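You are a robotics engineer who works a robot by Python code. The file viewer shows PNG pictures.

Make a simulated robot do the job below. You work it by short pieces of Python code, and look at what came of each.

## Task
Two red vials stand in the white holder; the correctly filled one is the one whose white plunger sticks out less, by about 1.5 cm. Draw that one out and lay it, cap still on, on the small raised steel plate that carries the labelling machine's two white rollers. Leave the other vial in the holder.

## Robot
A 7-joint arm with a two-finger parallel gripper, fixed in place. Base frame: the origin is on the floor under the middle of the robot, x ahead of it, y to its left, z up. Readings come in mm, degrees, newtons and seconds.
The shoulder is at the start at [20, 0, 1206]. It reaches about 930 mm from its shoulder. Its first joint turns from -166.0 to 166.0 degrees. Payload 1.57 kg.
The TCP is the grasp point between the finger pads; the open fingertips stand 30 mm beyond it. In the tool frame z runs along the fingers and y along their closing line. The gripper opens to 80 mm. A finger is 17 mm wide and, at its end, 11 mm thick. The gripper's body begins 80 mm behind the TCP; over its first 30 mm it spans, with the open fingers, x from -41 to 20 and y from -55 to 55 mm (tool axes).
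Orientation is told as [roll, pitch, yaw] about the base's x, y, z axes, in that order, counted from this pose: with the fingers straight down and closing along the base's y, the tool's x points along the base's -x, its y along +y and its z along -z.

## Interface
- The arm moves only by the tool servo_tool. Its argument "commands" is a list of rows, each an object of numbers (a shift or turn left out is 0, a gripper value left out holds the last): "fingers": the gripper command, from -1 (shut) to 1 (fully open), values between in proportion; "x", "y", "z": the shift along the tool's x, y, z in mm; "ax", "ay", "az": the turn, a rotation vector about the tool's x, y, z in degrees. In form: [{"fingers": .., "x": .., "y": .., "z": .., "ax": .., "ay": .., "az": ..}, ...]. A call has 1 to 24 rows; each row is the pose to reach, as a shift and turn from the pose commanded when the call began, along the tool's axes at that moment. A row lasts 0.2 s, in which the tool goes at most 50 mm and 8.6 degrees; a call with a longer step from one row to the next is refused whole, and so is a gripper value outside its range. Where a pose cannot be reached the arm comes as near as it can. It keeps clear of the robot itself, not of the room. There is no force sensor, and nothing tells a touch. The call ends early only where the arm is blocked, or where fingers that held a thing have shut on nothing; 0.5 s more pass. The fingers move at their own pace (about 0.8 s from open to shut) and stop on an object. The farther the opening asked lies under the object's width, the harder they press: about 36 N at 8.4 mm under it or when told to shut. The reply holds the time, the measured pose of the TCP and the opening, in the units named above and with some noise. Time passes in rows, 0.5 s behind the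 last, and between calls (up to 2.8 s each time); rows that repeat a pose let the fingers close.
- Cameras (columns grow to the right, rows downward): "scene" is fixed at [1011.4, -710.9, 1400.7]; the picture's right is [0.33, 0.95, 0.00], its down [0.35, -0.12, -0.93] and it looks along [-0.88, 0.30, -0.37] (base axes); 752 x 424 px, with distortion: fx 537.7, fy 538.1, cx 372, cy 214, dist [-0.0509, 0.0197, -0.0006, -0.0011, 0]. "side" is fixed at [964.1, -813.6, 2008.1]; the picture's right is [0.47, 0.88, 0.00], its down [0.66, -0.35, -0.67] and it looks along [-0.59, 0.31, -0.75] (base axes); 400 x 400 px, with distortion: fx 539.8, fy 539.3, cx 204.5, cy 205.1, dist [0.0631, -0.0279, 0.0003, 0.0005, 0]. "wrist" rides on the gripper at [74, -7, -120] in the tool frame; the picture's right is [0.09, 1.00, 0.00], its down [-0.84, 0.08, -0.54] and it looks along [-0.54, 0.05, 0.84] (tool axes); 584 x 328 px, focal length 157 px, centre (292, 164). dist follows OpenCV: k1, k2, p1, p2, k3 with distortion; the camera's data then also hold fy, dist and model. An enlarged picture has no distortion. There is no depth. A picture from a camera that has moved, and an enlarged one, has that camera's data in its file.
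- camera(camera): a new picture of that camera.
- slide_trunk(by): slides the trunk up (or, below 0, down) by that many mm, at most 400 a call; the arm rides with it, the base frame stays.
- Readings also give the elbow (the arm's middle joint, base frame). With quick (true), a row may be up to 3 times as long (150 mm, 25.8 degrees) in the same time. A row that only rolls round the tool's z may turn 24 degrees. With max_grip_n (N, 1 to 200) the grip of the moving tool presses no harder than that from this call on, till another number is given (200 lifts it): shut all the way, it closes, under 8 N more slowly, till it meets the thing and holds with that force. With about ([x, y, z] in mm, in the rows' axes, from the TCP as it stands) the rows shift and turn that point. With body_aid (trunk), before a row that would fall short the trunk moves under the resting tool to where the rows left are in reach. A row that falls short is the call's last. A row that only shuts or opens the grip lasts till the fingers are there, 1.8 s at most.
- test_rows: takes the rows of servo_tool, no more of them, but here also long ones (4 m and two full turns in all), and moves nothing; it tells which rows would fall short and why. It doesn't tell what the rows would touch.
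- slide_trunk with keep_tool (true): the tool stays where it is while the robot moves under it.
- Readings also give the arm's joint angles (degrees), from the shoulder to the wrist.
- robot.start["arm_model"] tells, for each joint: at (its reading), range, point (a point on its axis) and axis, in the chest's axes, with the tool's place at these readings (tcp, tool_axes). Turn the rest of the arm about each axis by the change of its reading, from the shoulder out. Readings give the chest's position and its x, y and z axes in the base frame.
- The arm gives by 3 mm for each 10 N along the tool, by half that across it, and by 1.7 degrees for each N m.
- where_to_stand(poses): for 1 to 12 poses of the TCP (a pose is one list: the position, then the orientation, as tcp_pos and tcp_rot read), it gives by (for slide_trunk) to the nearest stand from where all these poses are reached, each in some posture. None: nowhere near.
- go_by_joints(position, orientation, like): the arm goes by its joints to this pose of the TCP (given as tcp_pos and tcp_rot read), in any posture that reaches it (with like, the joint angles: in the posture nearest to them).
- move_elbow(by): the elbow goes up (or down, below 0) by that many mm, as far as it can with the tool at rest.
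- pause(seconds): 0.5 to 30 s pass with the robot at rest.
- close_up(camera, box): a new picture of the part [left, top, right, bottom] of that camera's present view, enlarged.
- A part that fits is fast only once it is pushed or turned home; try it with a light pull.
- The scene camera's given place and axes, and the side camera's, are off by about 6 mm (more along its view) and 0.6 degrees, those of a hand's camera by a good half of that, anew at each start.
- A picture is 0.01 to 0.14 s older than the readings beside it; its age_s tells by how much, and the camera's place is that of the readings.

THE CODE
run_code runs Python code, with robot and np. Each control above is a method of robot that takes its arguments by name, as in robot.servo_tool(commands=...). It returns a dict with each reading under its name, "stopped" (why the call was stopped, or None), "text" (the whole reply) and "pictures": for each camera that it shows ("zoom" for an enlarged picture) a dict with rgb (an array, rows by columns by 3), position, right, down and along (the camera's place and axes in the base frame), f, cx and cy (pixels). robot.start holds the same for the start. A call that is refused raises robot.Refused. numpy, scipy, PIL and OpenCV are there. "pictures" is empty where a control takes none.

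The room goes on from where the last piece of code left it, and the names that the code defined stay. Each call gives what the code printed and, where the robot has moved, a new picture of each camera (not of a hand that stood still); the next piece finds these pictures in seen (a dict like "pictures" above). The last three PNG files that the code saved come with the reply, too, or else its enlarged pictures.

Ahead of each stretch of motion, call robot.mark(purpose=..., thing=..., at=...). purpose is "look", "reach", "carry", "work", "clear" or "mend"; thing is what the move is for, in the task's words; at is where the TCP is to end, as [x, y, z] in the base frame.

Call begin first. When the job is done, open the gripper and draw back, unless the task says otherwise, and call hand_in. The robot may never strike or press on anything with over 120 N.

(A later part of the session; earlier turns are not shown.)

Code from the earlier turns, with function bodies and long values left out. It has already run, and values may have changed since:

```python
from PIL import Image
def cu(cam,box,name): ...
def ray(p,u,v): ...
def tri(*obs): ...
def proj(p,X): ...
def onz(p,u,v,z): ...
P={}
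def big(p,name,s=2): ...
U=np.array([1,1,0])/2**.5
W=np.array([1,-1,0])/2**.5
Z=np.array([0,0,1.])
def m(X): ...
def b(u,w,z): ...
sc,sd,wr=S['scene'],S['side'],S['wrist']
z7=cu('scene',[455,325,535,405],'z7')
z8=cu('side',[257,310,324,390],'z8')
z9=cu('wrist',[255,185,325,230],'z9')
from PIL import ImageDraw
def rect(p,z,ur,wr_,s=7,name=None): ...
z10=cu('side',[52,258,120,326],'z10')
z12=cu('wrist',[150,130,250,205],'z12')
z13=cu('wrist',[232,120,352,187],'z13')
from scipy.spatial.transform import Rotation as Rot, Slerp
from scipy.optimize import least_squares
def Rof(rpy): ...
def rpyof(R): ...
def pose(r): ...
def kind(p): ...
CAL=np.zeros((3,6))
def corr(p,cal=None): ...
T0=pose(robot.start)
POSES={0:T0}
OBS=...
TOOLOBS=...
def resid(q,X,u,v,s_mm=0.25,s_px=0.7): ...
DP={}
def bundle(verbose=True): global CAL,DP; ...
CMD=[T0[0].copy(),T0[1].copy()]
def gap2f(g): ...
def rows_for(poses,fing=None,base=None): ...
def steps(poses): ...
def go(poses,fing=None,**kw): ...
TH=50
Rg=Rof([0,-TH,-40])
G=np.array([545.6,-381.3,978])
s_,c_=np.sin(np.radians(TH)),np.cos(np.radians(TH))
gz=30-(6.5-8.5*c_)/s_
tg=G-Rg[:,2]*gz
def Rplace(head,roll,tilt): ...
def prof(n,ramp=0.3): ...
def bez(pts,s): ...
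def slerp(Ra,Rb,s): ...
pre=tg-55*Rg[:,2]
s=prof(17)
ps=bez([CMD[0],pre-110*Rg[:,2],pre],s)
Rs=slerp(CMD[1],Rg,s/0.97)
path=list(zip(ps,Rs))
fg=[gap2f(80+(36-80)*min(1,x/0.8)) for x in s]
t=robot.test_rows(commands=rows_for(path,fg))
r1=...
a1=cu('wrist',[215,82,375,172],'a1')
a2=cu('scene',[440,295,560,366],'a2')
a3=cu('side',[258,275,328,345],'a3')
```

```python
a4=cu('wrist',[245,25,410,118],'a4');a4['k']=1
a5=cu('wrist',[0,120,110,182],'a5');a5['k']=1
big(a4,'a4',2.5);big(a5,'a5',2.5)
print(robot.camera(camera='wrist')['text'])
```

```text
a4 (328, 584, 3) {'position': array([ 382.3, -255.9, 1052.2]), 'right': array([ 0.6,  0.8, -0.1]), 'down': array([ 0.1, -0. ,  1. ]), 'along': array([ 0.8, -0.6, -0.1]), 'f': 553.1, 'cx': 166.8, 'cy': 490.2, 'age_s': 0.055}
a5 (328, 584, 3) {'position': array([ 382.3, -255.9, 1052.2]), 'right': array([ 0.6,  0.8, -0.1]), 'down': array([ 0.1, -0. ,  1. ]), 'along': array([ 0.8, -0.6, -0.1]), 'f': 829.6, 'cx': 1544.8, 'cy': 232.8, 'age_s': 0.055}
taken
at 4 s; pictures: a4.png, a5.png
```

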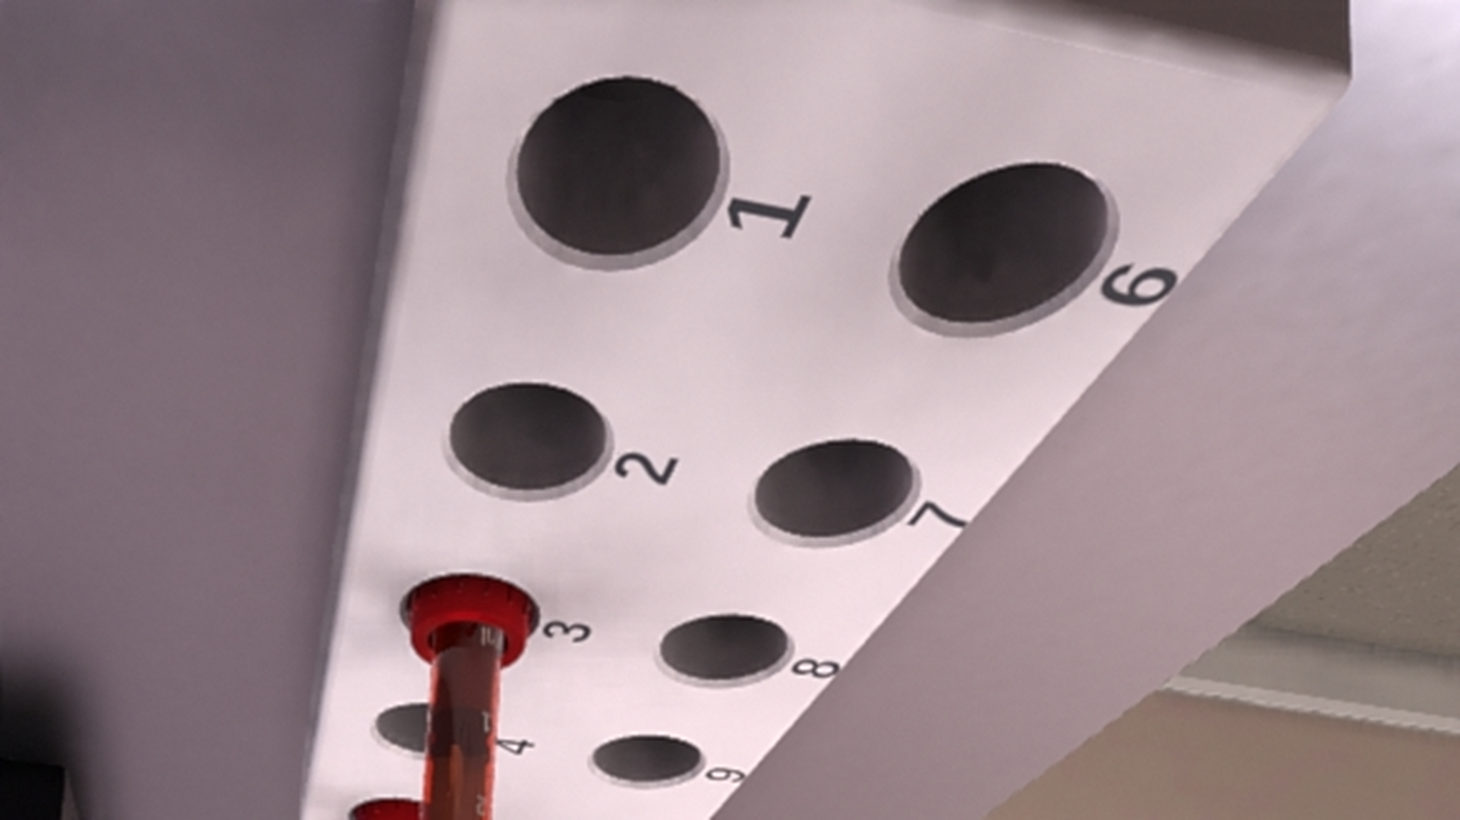

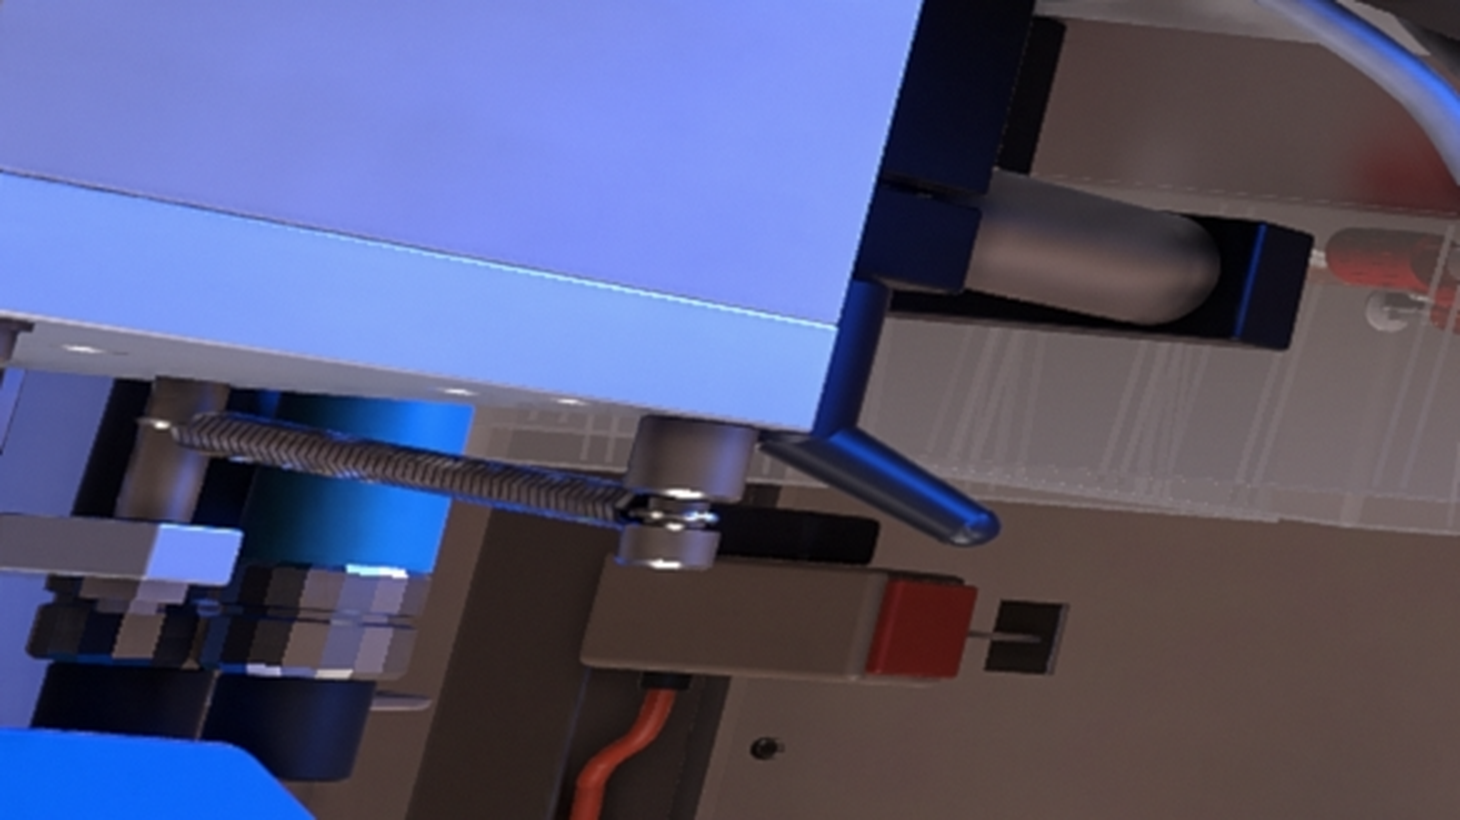

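```python
def camR(p): return np.stack([p['right'],p['down'],p['along']],1)
for (t,R),p in ((POSES[0],wr),(POSES[1],a1)):
    with np.printoptions(precision=4): print(R.T@(p['position']-t),(R.T@camR(p)).T.ravel())
OBS['h1']=[(z9,727.5/2,242/2),(a3,500/2.5,540/2.5),(z7,828/2,372/2),(a4,617/2.5,179/2.5)]
OBS['h6']+=[(a4,1000/2.5,255/2.5)]
OBS['h7']+=[(a4,833/2.5,495/2.5)]
OBS['h8']+=[(a1,1019/2.5,154/2.5)]
OBS['h9']=[(a1,939/2.5,268/2.5),(z8,650/2.5,695/2.5)]
OBS['h10']=[(a1,882/2.5,352/2.5),(z8,608/2.5,914/2.5)]
OBS['top3']+=[(a1,716/2.5,747/2.5)]
OBS['fl3']=[(a1,726/2.5,575/2.5),(a2,676/2,640/2),(a3,461/2.5,745/2.5)]
OBS['captop']=[(a1,756/2.5,137/2.5),(z7,692/2,706/2),(z8,451/2.5,412/2.5)]
OBS['plate_near']+=[(a5,813/2.5,430/2.5)]
OBS['post']+=[(a5,663/2.5,567/2.5)]
g=18.4
TOOLOBS+=[(1,(8.5,-g,30),a1,528/2.5,475/2.5),(1,(8.5,g,30),a1,879/2.5,506/2.5),(1,(-8.5,g,30),a1,856/2.5,633/2.5),
(1,(8.5,-g,30),a2,519/2,313/2),(1,(-8.5,-g,30),a2,515/2,265/2),(1,(8.5,g,30),a2,862/2,381/2),(1,(-8.5,g,30),a2,862/2,335/2),
(1,(-8.5,-g,30),a3,329/2.5,414/2.5),(1,(-8.5,g,30),a3,592/2.5,463/2.5)]
FP=np.zeros(3)
def bundle(verbose=True):
    global CAL,DP,FP
    names=list(OBS);ks=list(POSES);n0=21+6*len(ks)
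    X0=np.array([tri(*[(corr(p),u,v) for p,u,v in OBS[n]])[0] for n in names])
    def unpack(x): return x[:18].reshape(3,6),x[18:21],dict(zip(ks,x[21:n0].reshape(-1,6))),x[n0:].reshape(-1,3)
    def cam(p,cal,dp):
        q=corr(p,cal)
        if kind(p)==2:
            t,R=POSES[p['k']];d=dp[p['k']];dR=Rot.from_rotvec(np.radians(d[3:])).as_matrix()
            q['position']=t+d[:3]+dR@(q['position']-t)
            for a in('right','down','along'): q[a]=dR@q[a]
        return q
    def f(x,det=False):
        cal,fp,dp,X=unpack(x);r=[];D=[];cache={}
        def C(p):
            if id(p) not in cache: cache[id(p)]=cam(p,cal,dp)
            return cache[id(p)]
        r.append((cal/np.array([[3.5,3.5,8,.4,.4,.4]]*2+[[2,2,4,.25,.25,.25]])).ravel())
        r.append((fp-[0,.6,0])/[.5,.4,.7])
        for k in ks: r.append(dp[k]/np.array([.6,.6,.6,.12,.12,.12]))
        for n,Xi in zip(names,X):
            for p,u,v in OBS[n]:
                e=resid(C(p),Xi,u,v);r.append(e);D.append((n,kind(p),np.linalg.norm(e)))
        for k,pt,p,u,v in TOOLOBS:
            t,R=POSES[k];d=dp[k];dR=Rot.from_rotvec(np.radians(d[3:])).as_matrix()
            e=resid(C(p),t+d[:3]+dR@R@(np.array(pt)+np.sign(pt)*fp),u,v,0.25);r.append(e);D.append((str((k,pt)),kind(p),np.linalg.norm(e)))
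        return D if det else np.concatenate(r)
    s=least_squares(f,np.concatenate([CAL.ravel(),FP,np.zeros(6*len(ks)),X0.ravel()]))
    CAL,FP,DP,X=unpack(s.x)
    cov=np.linalg.inv(s.jac.T@s.jac);sg=np.sqrt(np.diag(cov))[n0:].reshape(-1,3)
    for n,Xi,g in zip(names,X,sg):
        P[n]=Xi
        if verbose: print(n,Xi,m(Xi),g)
    with np.printoptions(precision=2): print(CAL,FP,DP,s.cost)
    print([(a,b_,round(float(c),1)) for a,b_,c in f(s.x,True) if c>1.5])
bundle()
```

```text
[  74.8   -7.9 -118.6] [ 0.0914  0.9959 -0.0003 -0.837   0.0767 -0.5419 -0.5395  0.0498  0.8404]
[  74.8313   -6.6733 -121.5041] [ 0.0926  0.9957  0.0006 -0.8364  0.0781 -0.5423 -0.54    0.0497  0.8402]
h1 [ 495.3 -324.1  929.7] [121.1 579.4 929.7] [0.8 0.7 0.9]
h6 [ 525.  -294.4  929.6] [163.  579.4 929.6] [0.8 0.7 0.9]
h7 [ 553.3 -322.7  929.7] [163.  619.4 929.7] [0.8 0.8 0.9]
h8 [ 581.8 -351.1  929.5] [163.1 659.7 929.5] [0.9 0.8 0.9]
top3 [ 552.4 -381.1 1027.8] [ 121.1  660.1 1027.8] [0.8 0.7 0.8]
top5 [ 608.3 -437.5 1041.4] [ 120.8  739.4 1041.4] [1.  0.9 1.1]
holeC [ 348.8 -710.4 1028.3] [-255.7  749.  1028.3] [0.9 0.8 1. ]
screw [ 318.2 -680.7 1032. ] [-256.3  706.3 1032. ] [0.9 0.8 0.9]
post [ 356.8 -717.7 1046.4] [-255.2  759.7 1046.4] [0.8 0.8 0.9]
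plate_near [ 364.4 -716.8 1028.4] [-249.2  764.5 1028.4] [0.9 0.8 0.9]
plate_right [ 317.4 -670.6 1027.6] [-249.7  698.7 1027.6] [1.2 0.8 1.2]
holeA [ 312.8 -722.4 1027.7] [-289.6  732.  1027.7] [1.3 0.8 1.2]
nut [ 321.9 -753.1 1055.9] [-304.9  760.2 1055.9] [1.3 0.9 1.2]
roller1 [ 255.3 -751.9 1085.5] [-351.2  712.2 1085.5] [1.3 0.9 1.2]
roller2 [ 234.9 -772.7 1085.6] [-380.3  712.5 1085.6] [1.3 0.9 1.2]
Ltop_a [ 283.1 -723.8 1077.7] [-311.6  712.  1077.7] [1.3 0.8 1.1]
Ltop_b [ 308.5 -697.4 1077. ] [-275.   711.3 1077. ] [1.2 0.8 1.1]
Ltop_c [ 302.8 -691.5 1077.6] [-274.8  703.1 1077.6] [1.2 0.8 1.1]
Lbot_a [ 294.5 -712.  1028.7] [-295.3  711.7 1028.7] [1.3 0.8 1.2]
Lbot_b [ 308.5 -698.  1028.4] [-275.4  711.7 1028.4] [1.3 0.8 1.2]
h9 [ 609.8 -379.2  929.9] [163.1 699.4 929.9] [0.9 0.8 1. ]
h10 [ 638.1 -407.4  929.9] [163.1 739.3 929.9] [1.  0.9 1. ]
fl3 [ 552.6 -381.3 1002.3] [ 121.1  660.3 1002.3] [0.8 0.7 0.8]
captop [ 551.8 -380.5  933.7] [121.2 659.2 933.7] [0.8 0.7 0.9]
[[  2.68  -1.6  -14.18  -0.04   0.65   0.21]
 [  1.84  -0.16   2.6    0.3    0.38   0.01]
 [  0.18   3.31   4.68  -0.03   0.22  -0.06]] [-0.46  0.9   0.22] {0: array([-0.14, -0.02,  0.1 , -0.04, -0.05,  0.05]), 1: array([ 0.05, -0.09, -0.16,  0.07,  0.04, -0.03])} 66.50412634936922
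[('(0, (8.5, -40, 30))', 2, 2.1), ('(0, (-8.5, -40, 30))', 2, 2.4), ('(0, (8.5, 40, 30))', 2, 4.2), ('(0, (-8.5, 40, 30))', 2, 4.5), ('(1, (8.5, -18.4, 30))', 2, 2.2), ('(1, (8.5, 18.4, 30))', 2, 3.3), ('(1, (-8.5, 18.4, 30))', 2, 3.3), ('(1, (-8.5, -18.4, 30))', 0, 2.4), ('(1, (-8.5, 18.4, 30))', 1, 1.5)]
at 4 s; pictures: none, as the robot has not moved
```

```python
AM=robot.start['arm_model']
def fk(q,chest=(0,0,1204.5),allpts=False):
    R=np.eye(3);t=np.zeros(3);pts=[]
    for i in range(7):
        a=np.array(AM['axis'][i]);a=a/np.linalg.norm(a);p=np.array(AM['point'][i]);pts.append(R@p+t+chest)
        Ri=Rot.from_rotvec(a*np.radians(q[i]-AM['at'][i])).as_matrix()
        t=t+R@(p-Ri@p);R=R@Ri
    o=(R@np.array(AM['tcp'])+t+chest,R@np.array(AM['tool_axes']).T)
    return (*o,np.array(pts)) if allpts else o
MT=np.array([74.2,-7.1,-120.]);MR=Rot.from_matrix([POSES[0][1].T@camR(wr),POSES[1][1].T@camR(a1)]).mean().as_matrix()
def fromcam(p):
    R=Rot.from_matrix(camR(p)@MR.T).as_matrix();return np.array(p['position'])-R@MT,R
def fuse(r,p):
    L=[pose(r),fromcam(p),fk(r['joint angles'])]
    with np.printoptions(precision=2):
        for t,R in L: print('  ',t,rpyof(R))
    return np.average([l[0] for l in L],0,[1,1,.7]),Rot.from_matrix([l[1] for l in L]).mean().as_matrix()
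POSES[0]=fuse(robot.start,wr);POSES[1]=fuse(r1,seen['wrist'])
print(POSES[0][0]-T0[0],POSES[1][0]-CMD[0])
def tie(p,k):
    t,R=POSES[k];p['k']=k;p['position']=t+R@MT;p['right'],p['down'],p['along']=(R@MR).T
for p in (z9,z12,z13): tie(p,0)
for p in (a1,a4,a5): tie(p,1)
bundle()
```

```text
[  57.8 -401.6 1301.8] [0. 0. 0.]
   [  57.16 -402.39 1300.38] [ 0.02  0.02 -0.03]
   [  57.56 -403.48 1300.24] [-0.1  -0.06 -0.04]
   [ 494.8 -341.4 1031.2] [  0.3 -49.9 -40.2]
   [ 493.88 -340.08 1031.73] [  0.23 -49.92 -40.15]
   [ 495.88 -342.01 1030.24] [  0.29 -49.95 -40.35]
[-0.3 -0.8 -0.9] [-1.8 -1.  -0.6]
h1 [ 495.  -324.2  929.7] [120.8 579.2 929.7] [0.8 0.7 0.9]
h6 [ 524.6 -294.6  929.7] [162.6 579.3 929.7] [0.8 0.7 0.9]
h7 [ 552.8 -322.8  929.8] [162.6 619.2 929.8] [0.8 0.8 0.9]
h8 [ 581.3 -351.1  929.5] [162.8 659.3 929.5] [0.9 0.8 0.9]
top3 [ 551.6 -380.9 1027.2] [ 120.7  659.3 1027.2] [0.8 0.7 0.8]
top5 [ 607.7 -437.2 1041.2] [ 120.6  738.9 1041.2] [1.  0.9 1.1]
holeC [ 348.6 -710.2 1027.3] [-255.7  748.7 1027.3] [0.9 0.8 1. ]
screw [ 318.  -680.6 1031.1] [-256.4  706.1 1031.1] [0.9 0.8 0.9]
post [ 356.5 -717.5 1045.2] [-255.2  759.4 1045.2] [0.8 0.8 0.9]
plate_near [ 364.2 -716.5 1027.2] [-249.1  764.1 1027.2] [0.9 0.8 0.9]
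plate_right [ 317.3 -670.4 1026.7] [-249.7  698.4 1026.7] [1.2 0.8 1.2]
holeA [ 312.7 -722.1 1026.7] [-289.5  731.7 1026.7] [1.3 0.8 1.2]
nut [ 321.8 -752.9 1054.8] [-304.8  759.9 1054.8] [1.3 0.9 1.2]
roller1 [ 255.2 -751.8 1084.4] [-351.1  712.  1084.4] [1.3 0.9 1.2]
roller2 [ 234.8 -772.5 1084.4] [-380.2  712.3 1084.4] [1.3 0.9 1.2]
Ltop_a [ 283.  -723.6 1076.7] [-311.6  711.8 1076.7] [1.3 0.8 1.1]
Ltop_b [ 308.4 -697.3 1076. ] [-275.   711.1 1076. ] [1.2 0.8 1.1]
Ltop_c [ 302.7 -691.3 1076.6] [-274.8  702.9 1076.6] [1.2 0.8 1.1]
Lbot_a [ 294.4 -711.8 1027.7] [-295.2  711.5 1027.7] [1.3 0.8 1.2]
Lbot_b [ 308.4 -697.8 1027.4] [-275.3  711.5 1027.4] [1.3 0.8 1.2]
h9 [ 609.2 -379.2  929.9] [162.6 698.9 929.9] [0.9 0.8 1. ]
h10 [ 637.5 -407.4  929.9] [162.7 738.8 929.9] [1.  0.9 1. ]
fl3 [ 551.8 -381.1 1001.8] [ 120.7  659.6 1001.8] [0.8 0.7 0.8]
captop [ 551.3 -380.3  933.6] [120.9 658.8 933.6] [0.8 0.7 0.9]
[[  2.96  -1.5  -12.83  -0.07   0.62   0.11]
 [  1.96  -0.5    4.58   0.26   0.36  -0.07]
 [  0.1    2.68   4.19  -0.04   0.23   0.05]] [-0.36  0.91  0.24] {0: array([-0.03,  0.1 , -0.02,  0.04,  0.02,  0.07]), 1: array([-0.05, -0.23, -0.04,  0.01, -0.01, -0.03])} 16.58572091527169
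[]
at 4 s; pictures: none, as the robot has not moved
```

```python
def width(p,u1,v1,u2,v2,X):
    q=corr(p);D=(X-q['position'])@q['along'];return np.hypot(u2-u1,v2-v1)*D/q['f']
ax=np.array([551.6,-380.7,0])
print('barrel',width(a1,707/2.5,340/2.5,779/2.5,346/2.5,ax+[0,0,968]))
print('cap',width(a1,696/2.5,130/2.5,818/2.5,141/2.5,ax+[0,0,933]))
print('thumb',width(a1,658/2.5,738/2.5,775/2.5,748/2.5,ax+[0,0,1027]))
print('hole',width(a3,436/2.5,530/2.5,564/2.5,555/2.5,P['h1']))
# draw circles of hole bottom
im=Image.fromarray(a3['rgb']).resize((1200,1200),Image.LANCZOS);d=ImageDraw.Draw(im)
an=np.linspace(0,2*np.pi,40)
for h,dep in (('h1',18),('h6',20),('h7',22)):
    c=P[h]+np.stack([10.2*np.cos(an),10.2*np.sin(an),-dep+0*an],1)
    for x,y in proj(corr(a3),c)*3: d.ellipse([x-1,y-1,x+1,y+1],fill='lime')
im.save('d.png')
rect(corr(a3),1001.8,(100,142),(638,682),16,'e')
print('fl5',tri((corr(z7),560/2,660/2),(corr(z8),403/2.5,647/2.5)))
rect(corr(z10),1027.2,(-390,-225),(675,785),8,'r1');
```

```text
barrel 10.811254369839085
cap 18.71208377473514
thumb 16.953752357677182
hole 20.699547762267763
fl5 (array([ 607.9, -437.5, 1001.7]), array([0.1, 0.1]))
at 4 s; pictures: d.png, e.png, r1.png
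```

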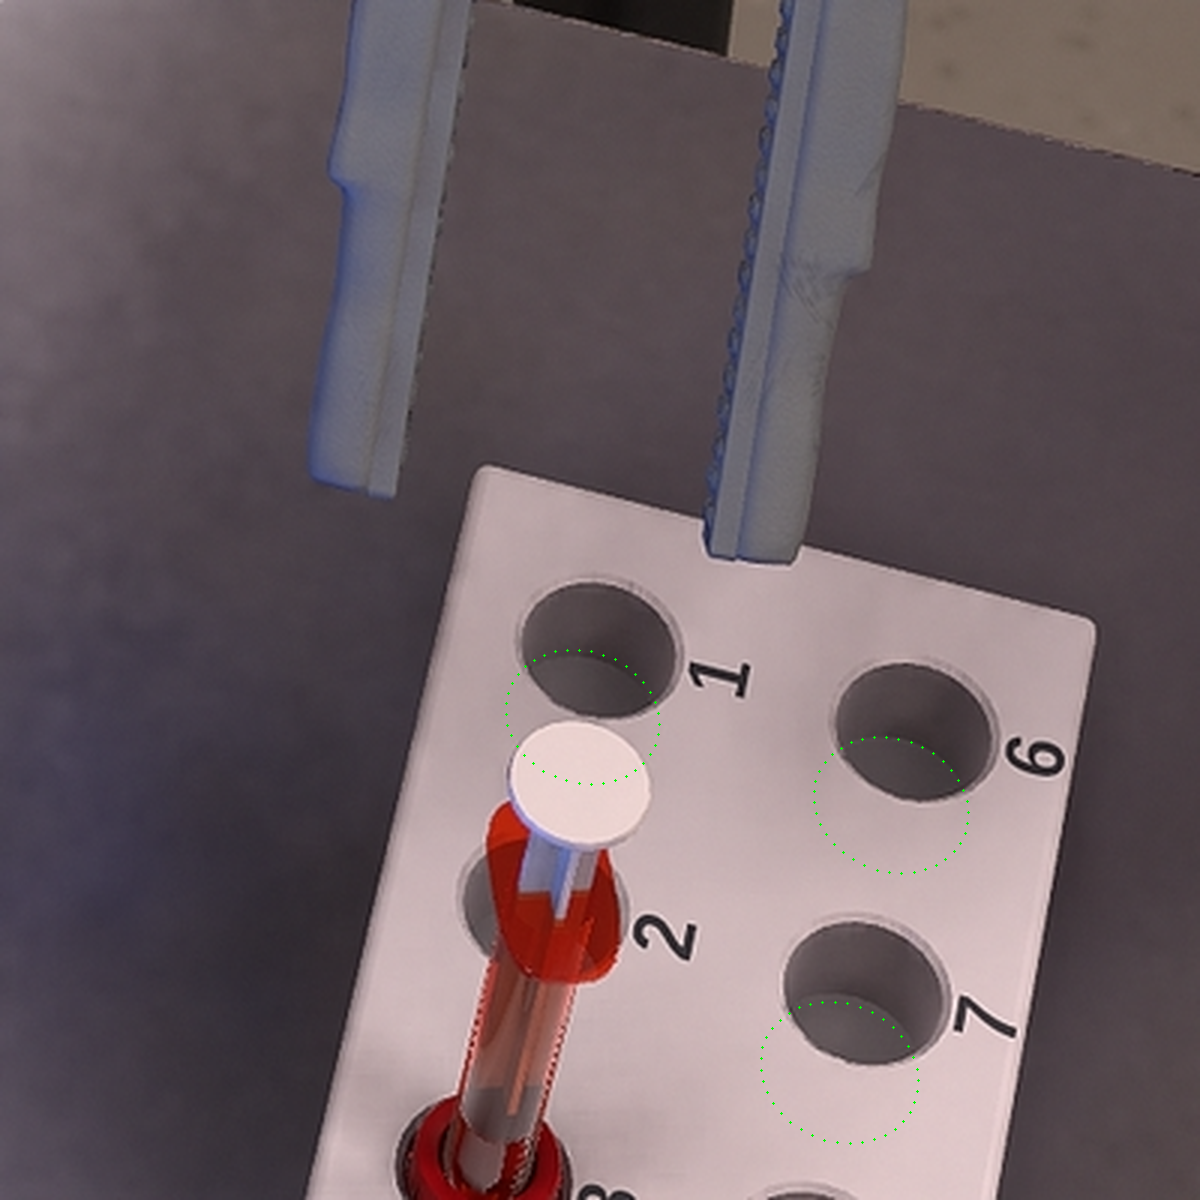

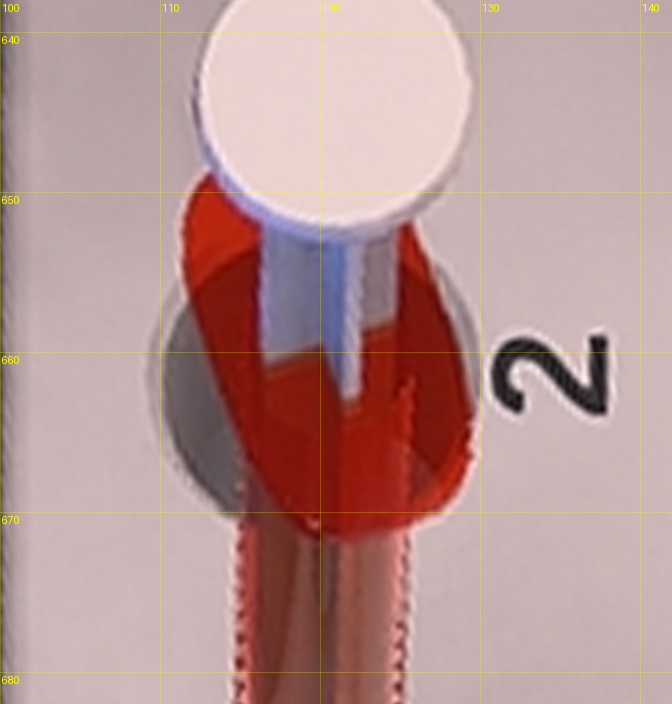

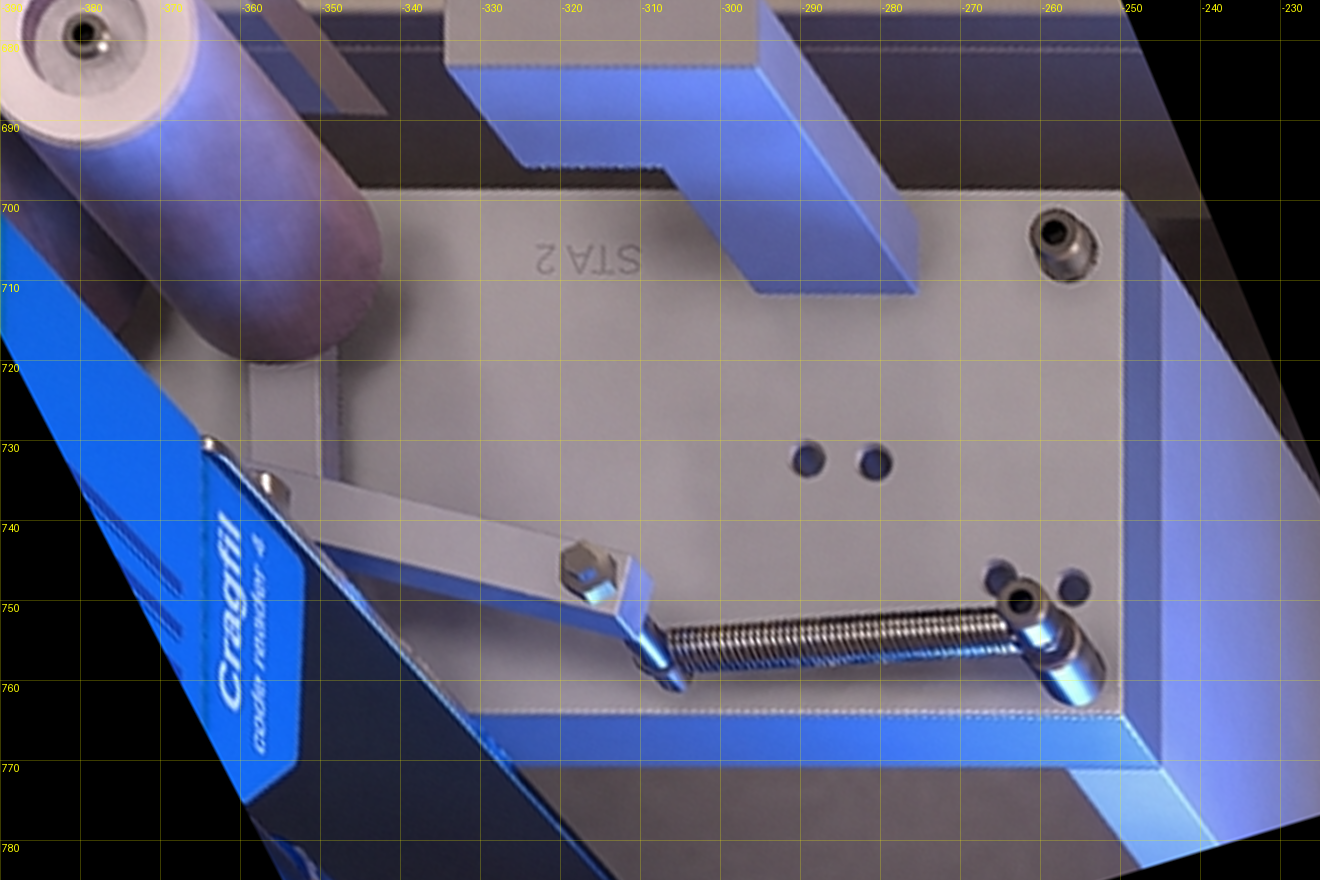

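```python
def truepose(k):
    t,R=POSES[k];d=DP[k];return t+d[:3],Rot.from_rotvec(np.radians(d[3:])).as_matrix()@R
CMD[0],CMD[1]=truepose(1)
DELTA=5.8
gz=30-(DELTA-8.5*c_)/s_
G=np.array([551.55,-380.7,973.]);tg=G-Rg[:,2]*gz
s=prof(6,0.45)
ps=bez([CMD[0],tg-25*Rg[:,2],tg],s);path=list(zip(ps,slerp(CMD[1],Rg,s)));print(steps(path))
robot.mark(purpose='reach',thing='the correctly filled red vial',at=[float(v) for v in tg])
r2=go(path,[gap2f(g) for g in (36,32,28,24,20,20)])
b1=cu('wrist',[235,95,345,205],'b1')
b2=cu('scene',[440,328,560,399],'b2')
b3=cu('side',[258,290,328,360],'b3')
big(b1,'b1',2.5);big(b2,'b2',2);big(b3,'b3',2.5)
POSES[2]=fuse(r2,b1)
```

```text
[[ 2.9 11.2 16.4 16.4 11.2  2.8]
 [ 0.   0.   0.1  0.1  0.   0. ]]
clock: 5.8
tcp_pos: [534.2, -367.2, 992.4]
tcp_rot: [-0.2, -50.0, -39.7]
finger_gap: 19.9
joint angles: [67.5, 57.7, 44.2, 108.2, 37.3, -38.9, -60.0]
elbow: [167.2, -285.0, 1378.5]
joints allow a turn about the tool's z of: [290.0, -300.0]
trunk travel left (down, up): [-386.0, 94.0]
chest position: [0.3, -0.6, 1204.7]
chest axes: [[1.0, 0.0, 0.0], [0.0, 1.0, 0.0], [0.0, 0.0, 1.0]]
stopped None cmd [ 534.2 -366.1  992. ] [ -0. -50. -40.]
b1 (328, 584, 3) {'position': array([ 423. , -281.5, 1013.3]), 'right': array([ 0.6,  0.8, -0.1]), 'down': array([ 0.1, -0. ,  1. ]), 'along': array([ 0.8, -0.6, -0.1]), 'f': 467.6, 'cx': 298.0, 'cy': 205.7, 'age_s': 0.043}
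b2 (421, 752, 3) {'position': array([1011.4, -710.9, 1400.7]), 'right': array([0.3, 0.9, 0. ]), 'down': array([ 0.4, -0.1, -0.9]), 'along': array([-0.9,  0.3, -0.4]), 'f': 3098.9, 'cx': -369.9, 'cy': -659.0, 'age_s': 0.027}
b3 (400, 400, 3) {'position': array([ 964.1, -813.6, 2008.1]), 'right': array([0.5, 0.9, 0. ]), 'down': array([ 0.7, -0.4, -0.7]), 'along': array([-0.6,  0.3, -0.7]), 'f': 3097.7, 'cx': -305.1, 'cy': -484.9, 'age_s': 0.051}
   [ 534.2 -367.2  992.4] [ -0.2 -50.  -39.7]
   [ 534.4  -365.94  992.89] [ -0.37 -49.96 -39.76]
   [ 535.21 -366.64  989.89] [ -0.27 -49.98 -39.83]
at 6 s; pictures: scene, wrist, side, b1.png, b2.png, b3.png
```

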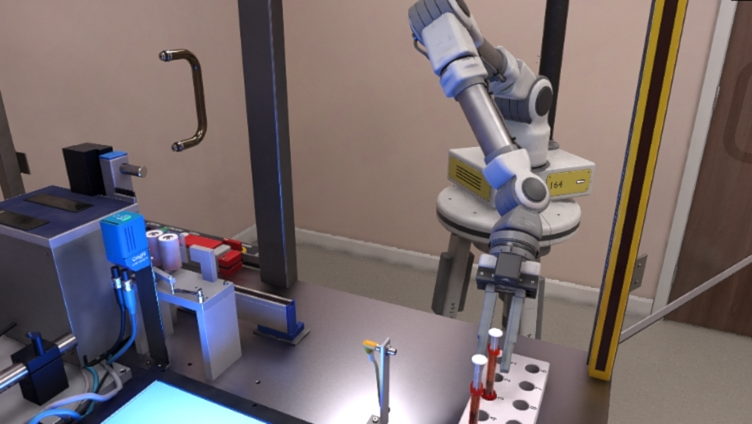

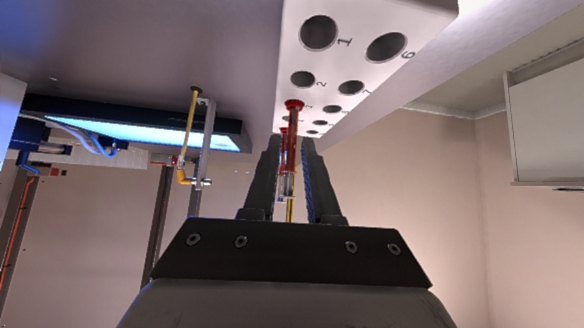

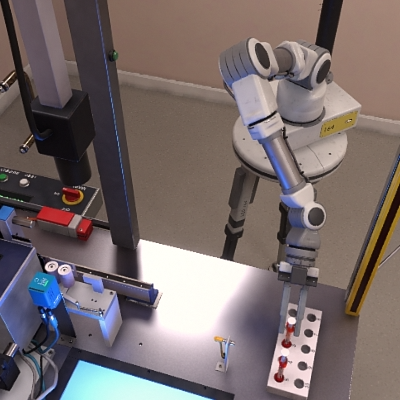

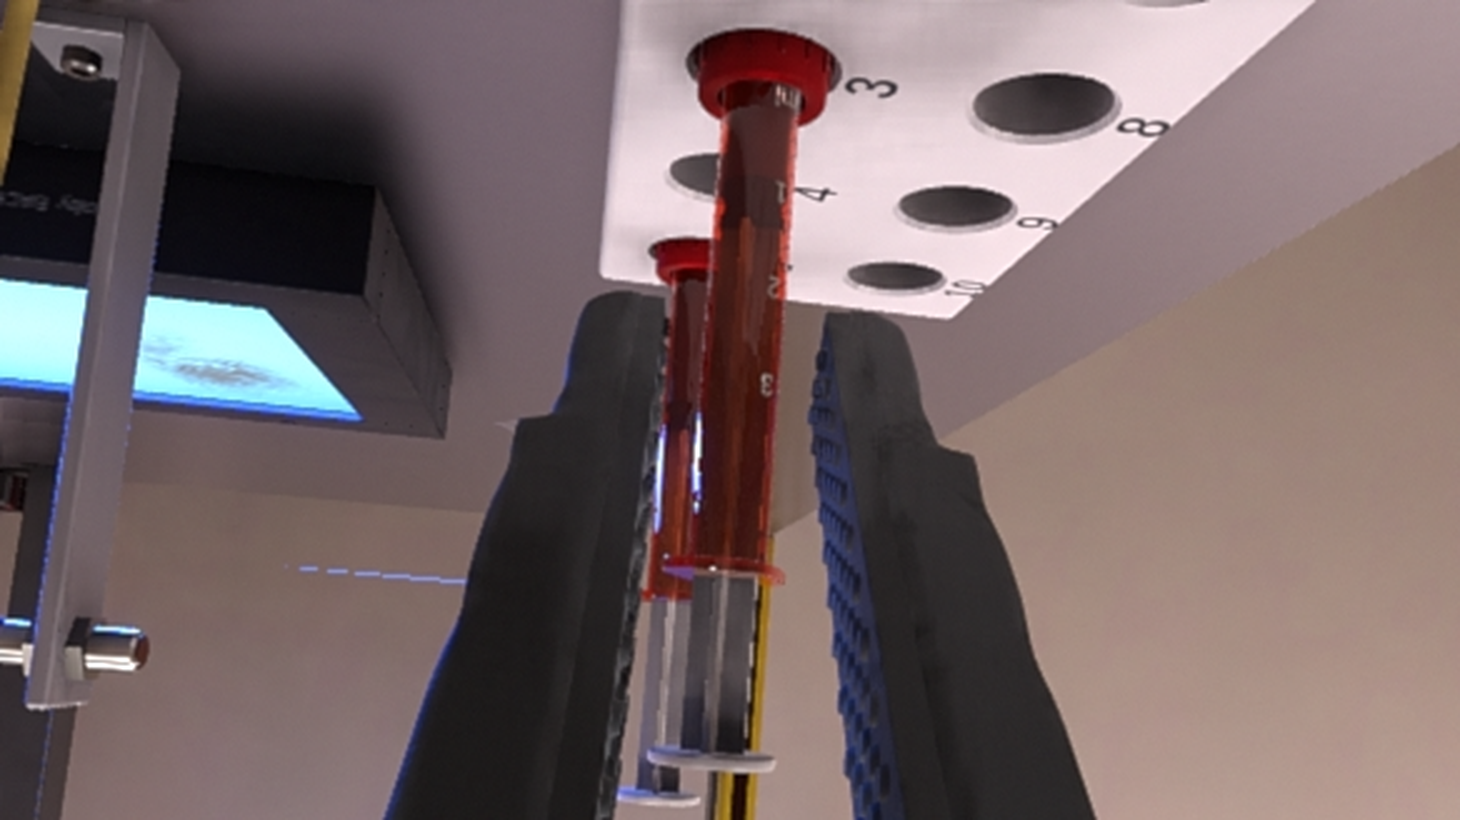

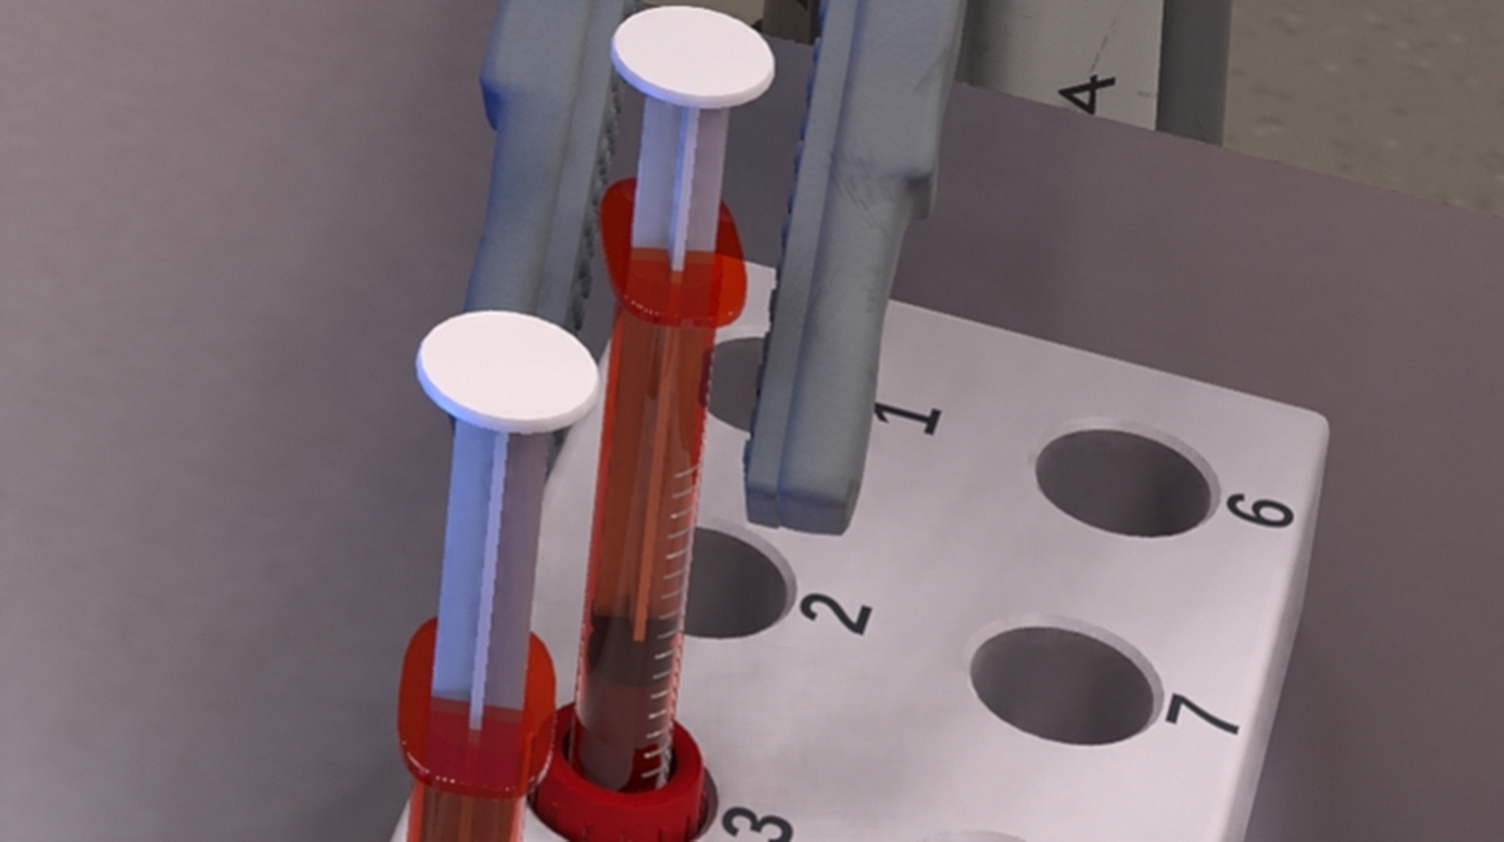

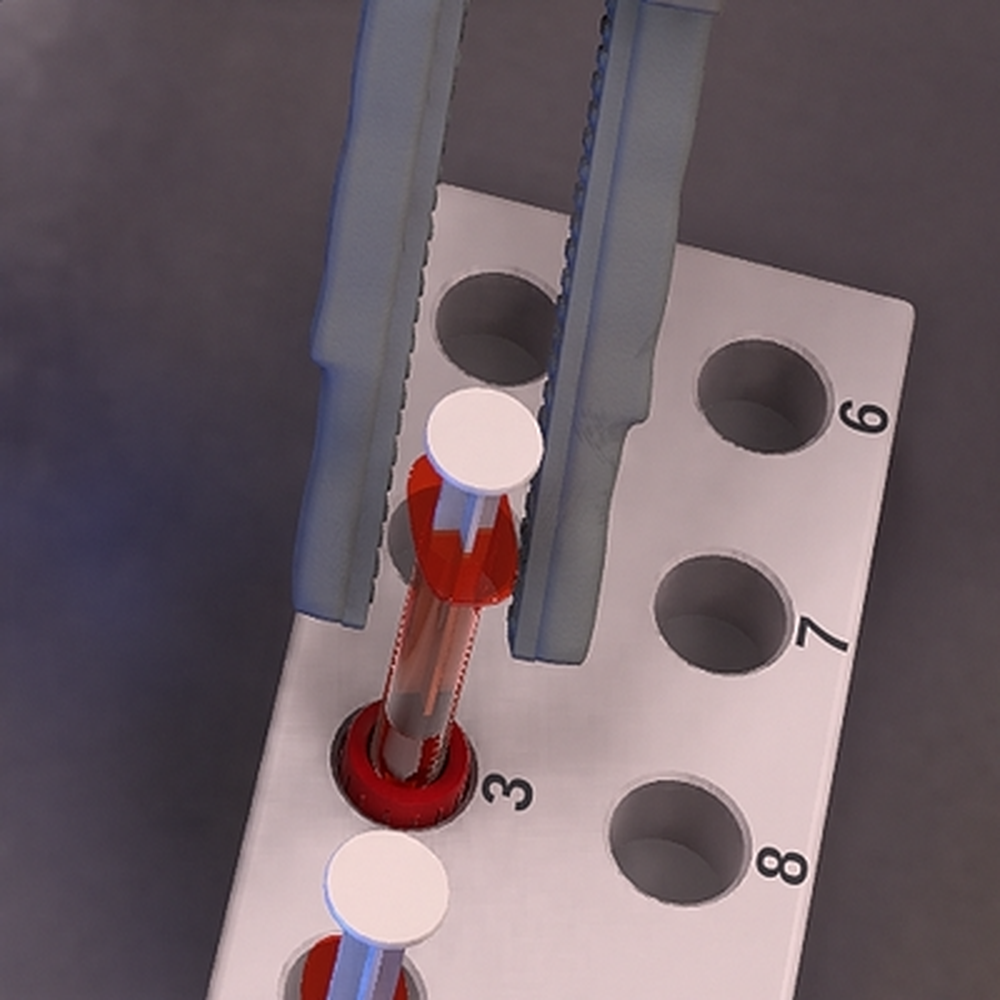

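```python
tie(b1,2)
OBS['h8']+=[(b1,1044/2.5,109/2.5)];OBS['h9']+=[(b1,956/2.5,210/2.5)];OBS['h10']+=[(b1,895/2.5,279/2.5)]
OBS['top3']+=[(b1,711/2.5,763/2.5)];OBS['fl3']+=[(b1,724/2.5,571/2.5)];OBS['captop']+=[(b1,762/2.5,96/2.5)]
g=10
TOOLOBS+=[(2,(8.5,-g,30),b1,664/2.5,297/2.5),(2,(8.5,g,30),b1,826/2.5,311/2.5),(2,(8.5,g,30),b2,748/2,523/2),(2,(-8.5,g,30),b2,749/2,486/2),
(2,(-8.5,-g,30),b3,364/2.5,628/2.5),(2,(-8.5,g,30),b3,514/2.5,657/2.5)]
bundle(False)
t,R=truepose(2)
for n in('captop','fl3','top3'): print(n,P[n],R.T@(P[n]-t))
A=R.T@(P['captop']-t);B=R.T@(P['top3']-t);dv=(B-A)/np.linalg.norm(B-A)
c=np.array([-8.5,0,30]);e=c-A;print('corner beyond axis',np.linalg.norm(e-(e@dv)*dv))
for n in ('plate_near','plate_right','Lbot_b','post'): print(n,m(P[n]))
```

```text
[[  2.75  -1.91 -13.05  -0.09   0.63   0.1 ]
 [  1.71  -0.57   4.3    0.26   0.37  -0.07]
 [  0.23   2.61   4.25  -0.07   0.2    0.04]] [-0.36  0.92  0.22] {0: array([-0.03,  0.07,  0.  ,  0.04,  0.02,  0.07]), 1: array([ 0.09, -0.34,  0.14,  0.01, -0.02, -0.02]), 2: array([-0.13,  0.15, -0.21, -0.02,  0.01, -0.01])} 18.71421593753901
[]
captop [ 551.6 -380.6  933.9] [30.   0.4 54.2]
fl3 [ 551.9 -381.2 1002. ] [-22.6  -0.1  11. ]
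top3 [ 551.8 -381.  1027.4] [-41.9  -0.1  -5.6]
corner beyond axis 6.014280908225362
plate_near [-249.1  764.3 1027.4]
plate_right [-249.7  698.6 1026.9]
Lbot_b [-275.3  711.6 1027.6]
post [-255.2  759.6 1045.4]
at 6 s; pictures: none, as the robot has not moved
```

```python
r3=go([tuple(CMD)],[-1],max_grip_n=16)
if 6<r3['finger_gap']<13:
    up=CMD[0]+48*Z
    robot.mark(purpose='carry',thing='the correctly filled red vial',at=[float(v) for v in up])
    s=prof(7,0.45);t0_=CMD[0].copy()
    r4=go([(t0_+(up-t0_)*x,CMD[1]) for x in s],-1)
    c1=cu('wrist',[235,70,345,205],'c1')
    c2=cu('scene',[440,280,560,400],'c2')
    c3=cu('side',[258,285,328,355],'c3')
    big(c1,'c1',2.5);big(c2,'c2',2);big(c3,'c3',2.5)
    POSES[3]=fuse(r4,c1)
```

```text
clock: 7.0
tcp_pos: [534.1, -367.2, 992.3]
tcp_rot: [-0.2, -50.0, -39.7]
finger_gap: 10.0
joint angles: [67.5, 57.7, 44.2, 108.2, 37.3, -38.9, -60.0]
elbow: [163.4, -282.6, 1378.1]
joints allow a turn about the tool's z of: [290.0, -300.0]
trunk travel left (down, up): [-386.0, 94.0]
chest position: [0.3, -0.6, 1204.7]
chest axes: [[1.0, 0.0, 0.0], [0.0, 1.0, 0.0], [0.0, 0.0, 1.0]]
stopped None cmd [ 534.2 -366.1  992. ] [ -0. -50. -40.]
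clock: 8.8
tcp_pos: [535.8, -365.8, 1041.3]
tcp_rot: [-0.2, -50.0, -39.7]
finger_gap: 10.0
joint angles: [67.7, 50.4, 44.8, 109.2, 44.9, -35.0, -63.3]
elbow: [155.9, -262.5, 1418.0]
joints allow a turn about the tool's z of: [300.0, -310.0]
trunk travel left (down, up): [-386.0, 94.0]
chest position: [-0.3, 0.7, 1205.6]
chest axes: [[1.0, 0.0, 0.0], [0.0, 1.0, 0.0], [0.0, 0.0, 1.0]]
stopped None cmd [ 534.2 -366.1 1040. ] [ -0. -50. -40.]
c1 (328, 584, 3) {'position': array([ 424. , -280.7, 1061.1]), 'right': array([ 0.6,  0.8, -0.1]), 'down': array([ 0.1, -0. ,  1. ]), 'along': array([ 0.8, -0.6, -0.1]), 'f': 381.0, 'cx': 296.9, 'cy': 228.4, 'age_s': 0.046}
c2 (421, 752, 3) {'position': array([1011.4, -710.9, 1400.7]), 'right': array([0.3, 0.9, 0. ]), 'down': array([ 0.4, -0.1, -0.9]), 'along': array([-0.9,  0.3, -0.4]), 'f': 1850.5, 'cx': -69.2, 'cy': -227.5, 'age_s': 0.029}
c3 (400, 400, 3) {'position': array([ 964.1, -813.6, 2008.1]), 'right': array([0.5, 0.9, 0. ]), 'down': array([ 0.7, -0.4, -0.7]), 'along': array([-0.6,  0.3, -0.7]), 'f': 3097.7, 'cx': -305.5, 'cy': -456.6, 'age_s': 0.054}
   [ 535.8 -365.8 1041.3] [ -0.2 -50.  -39.7]
   [ 535.47 -365.08 1040.86] [ -0.2  -50.03 -39.86]
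   [ 535.32 -366.72 1038.25] [ -0.33 -49.99 -39.91]
at 9 s; pictures: scene, wrist, side, c1.png, c2.png, c3.png
```

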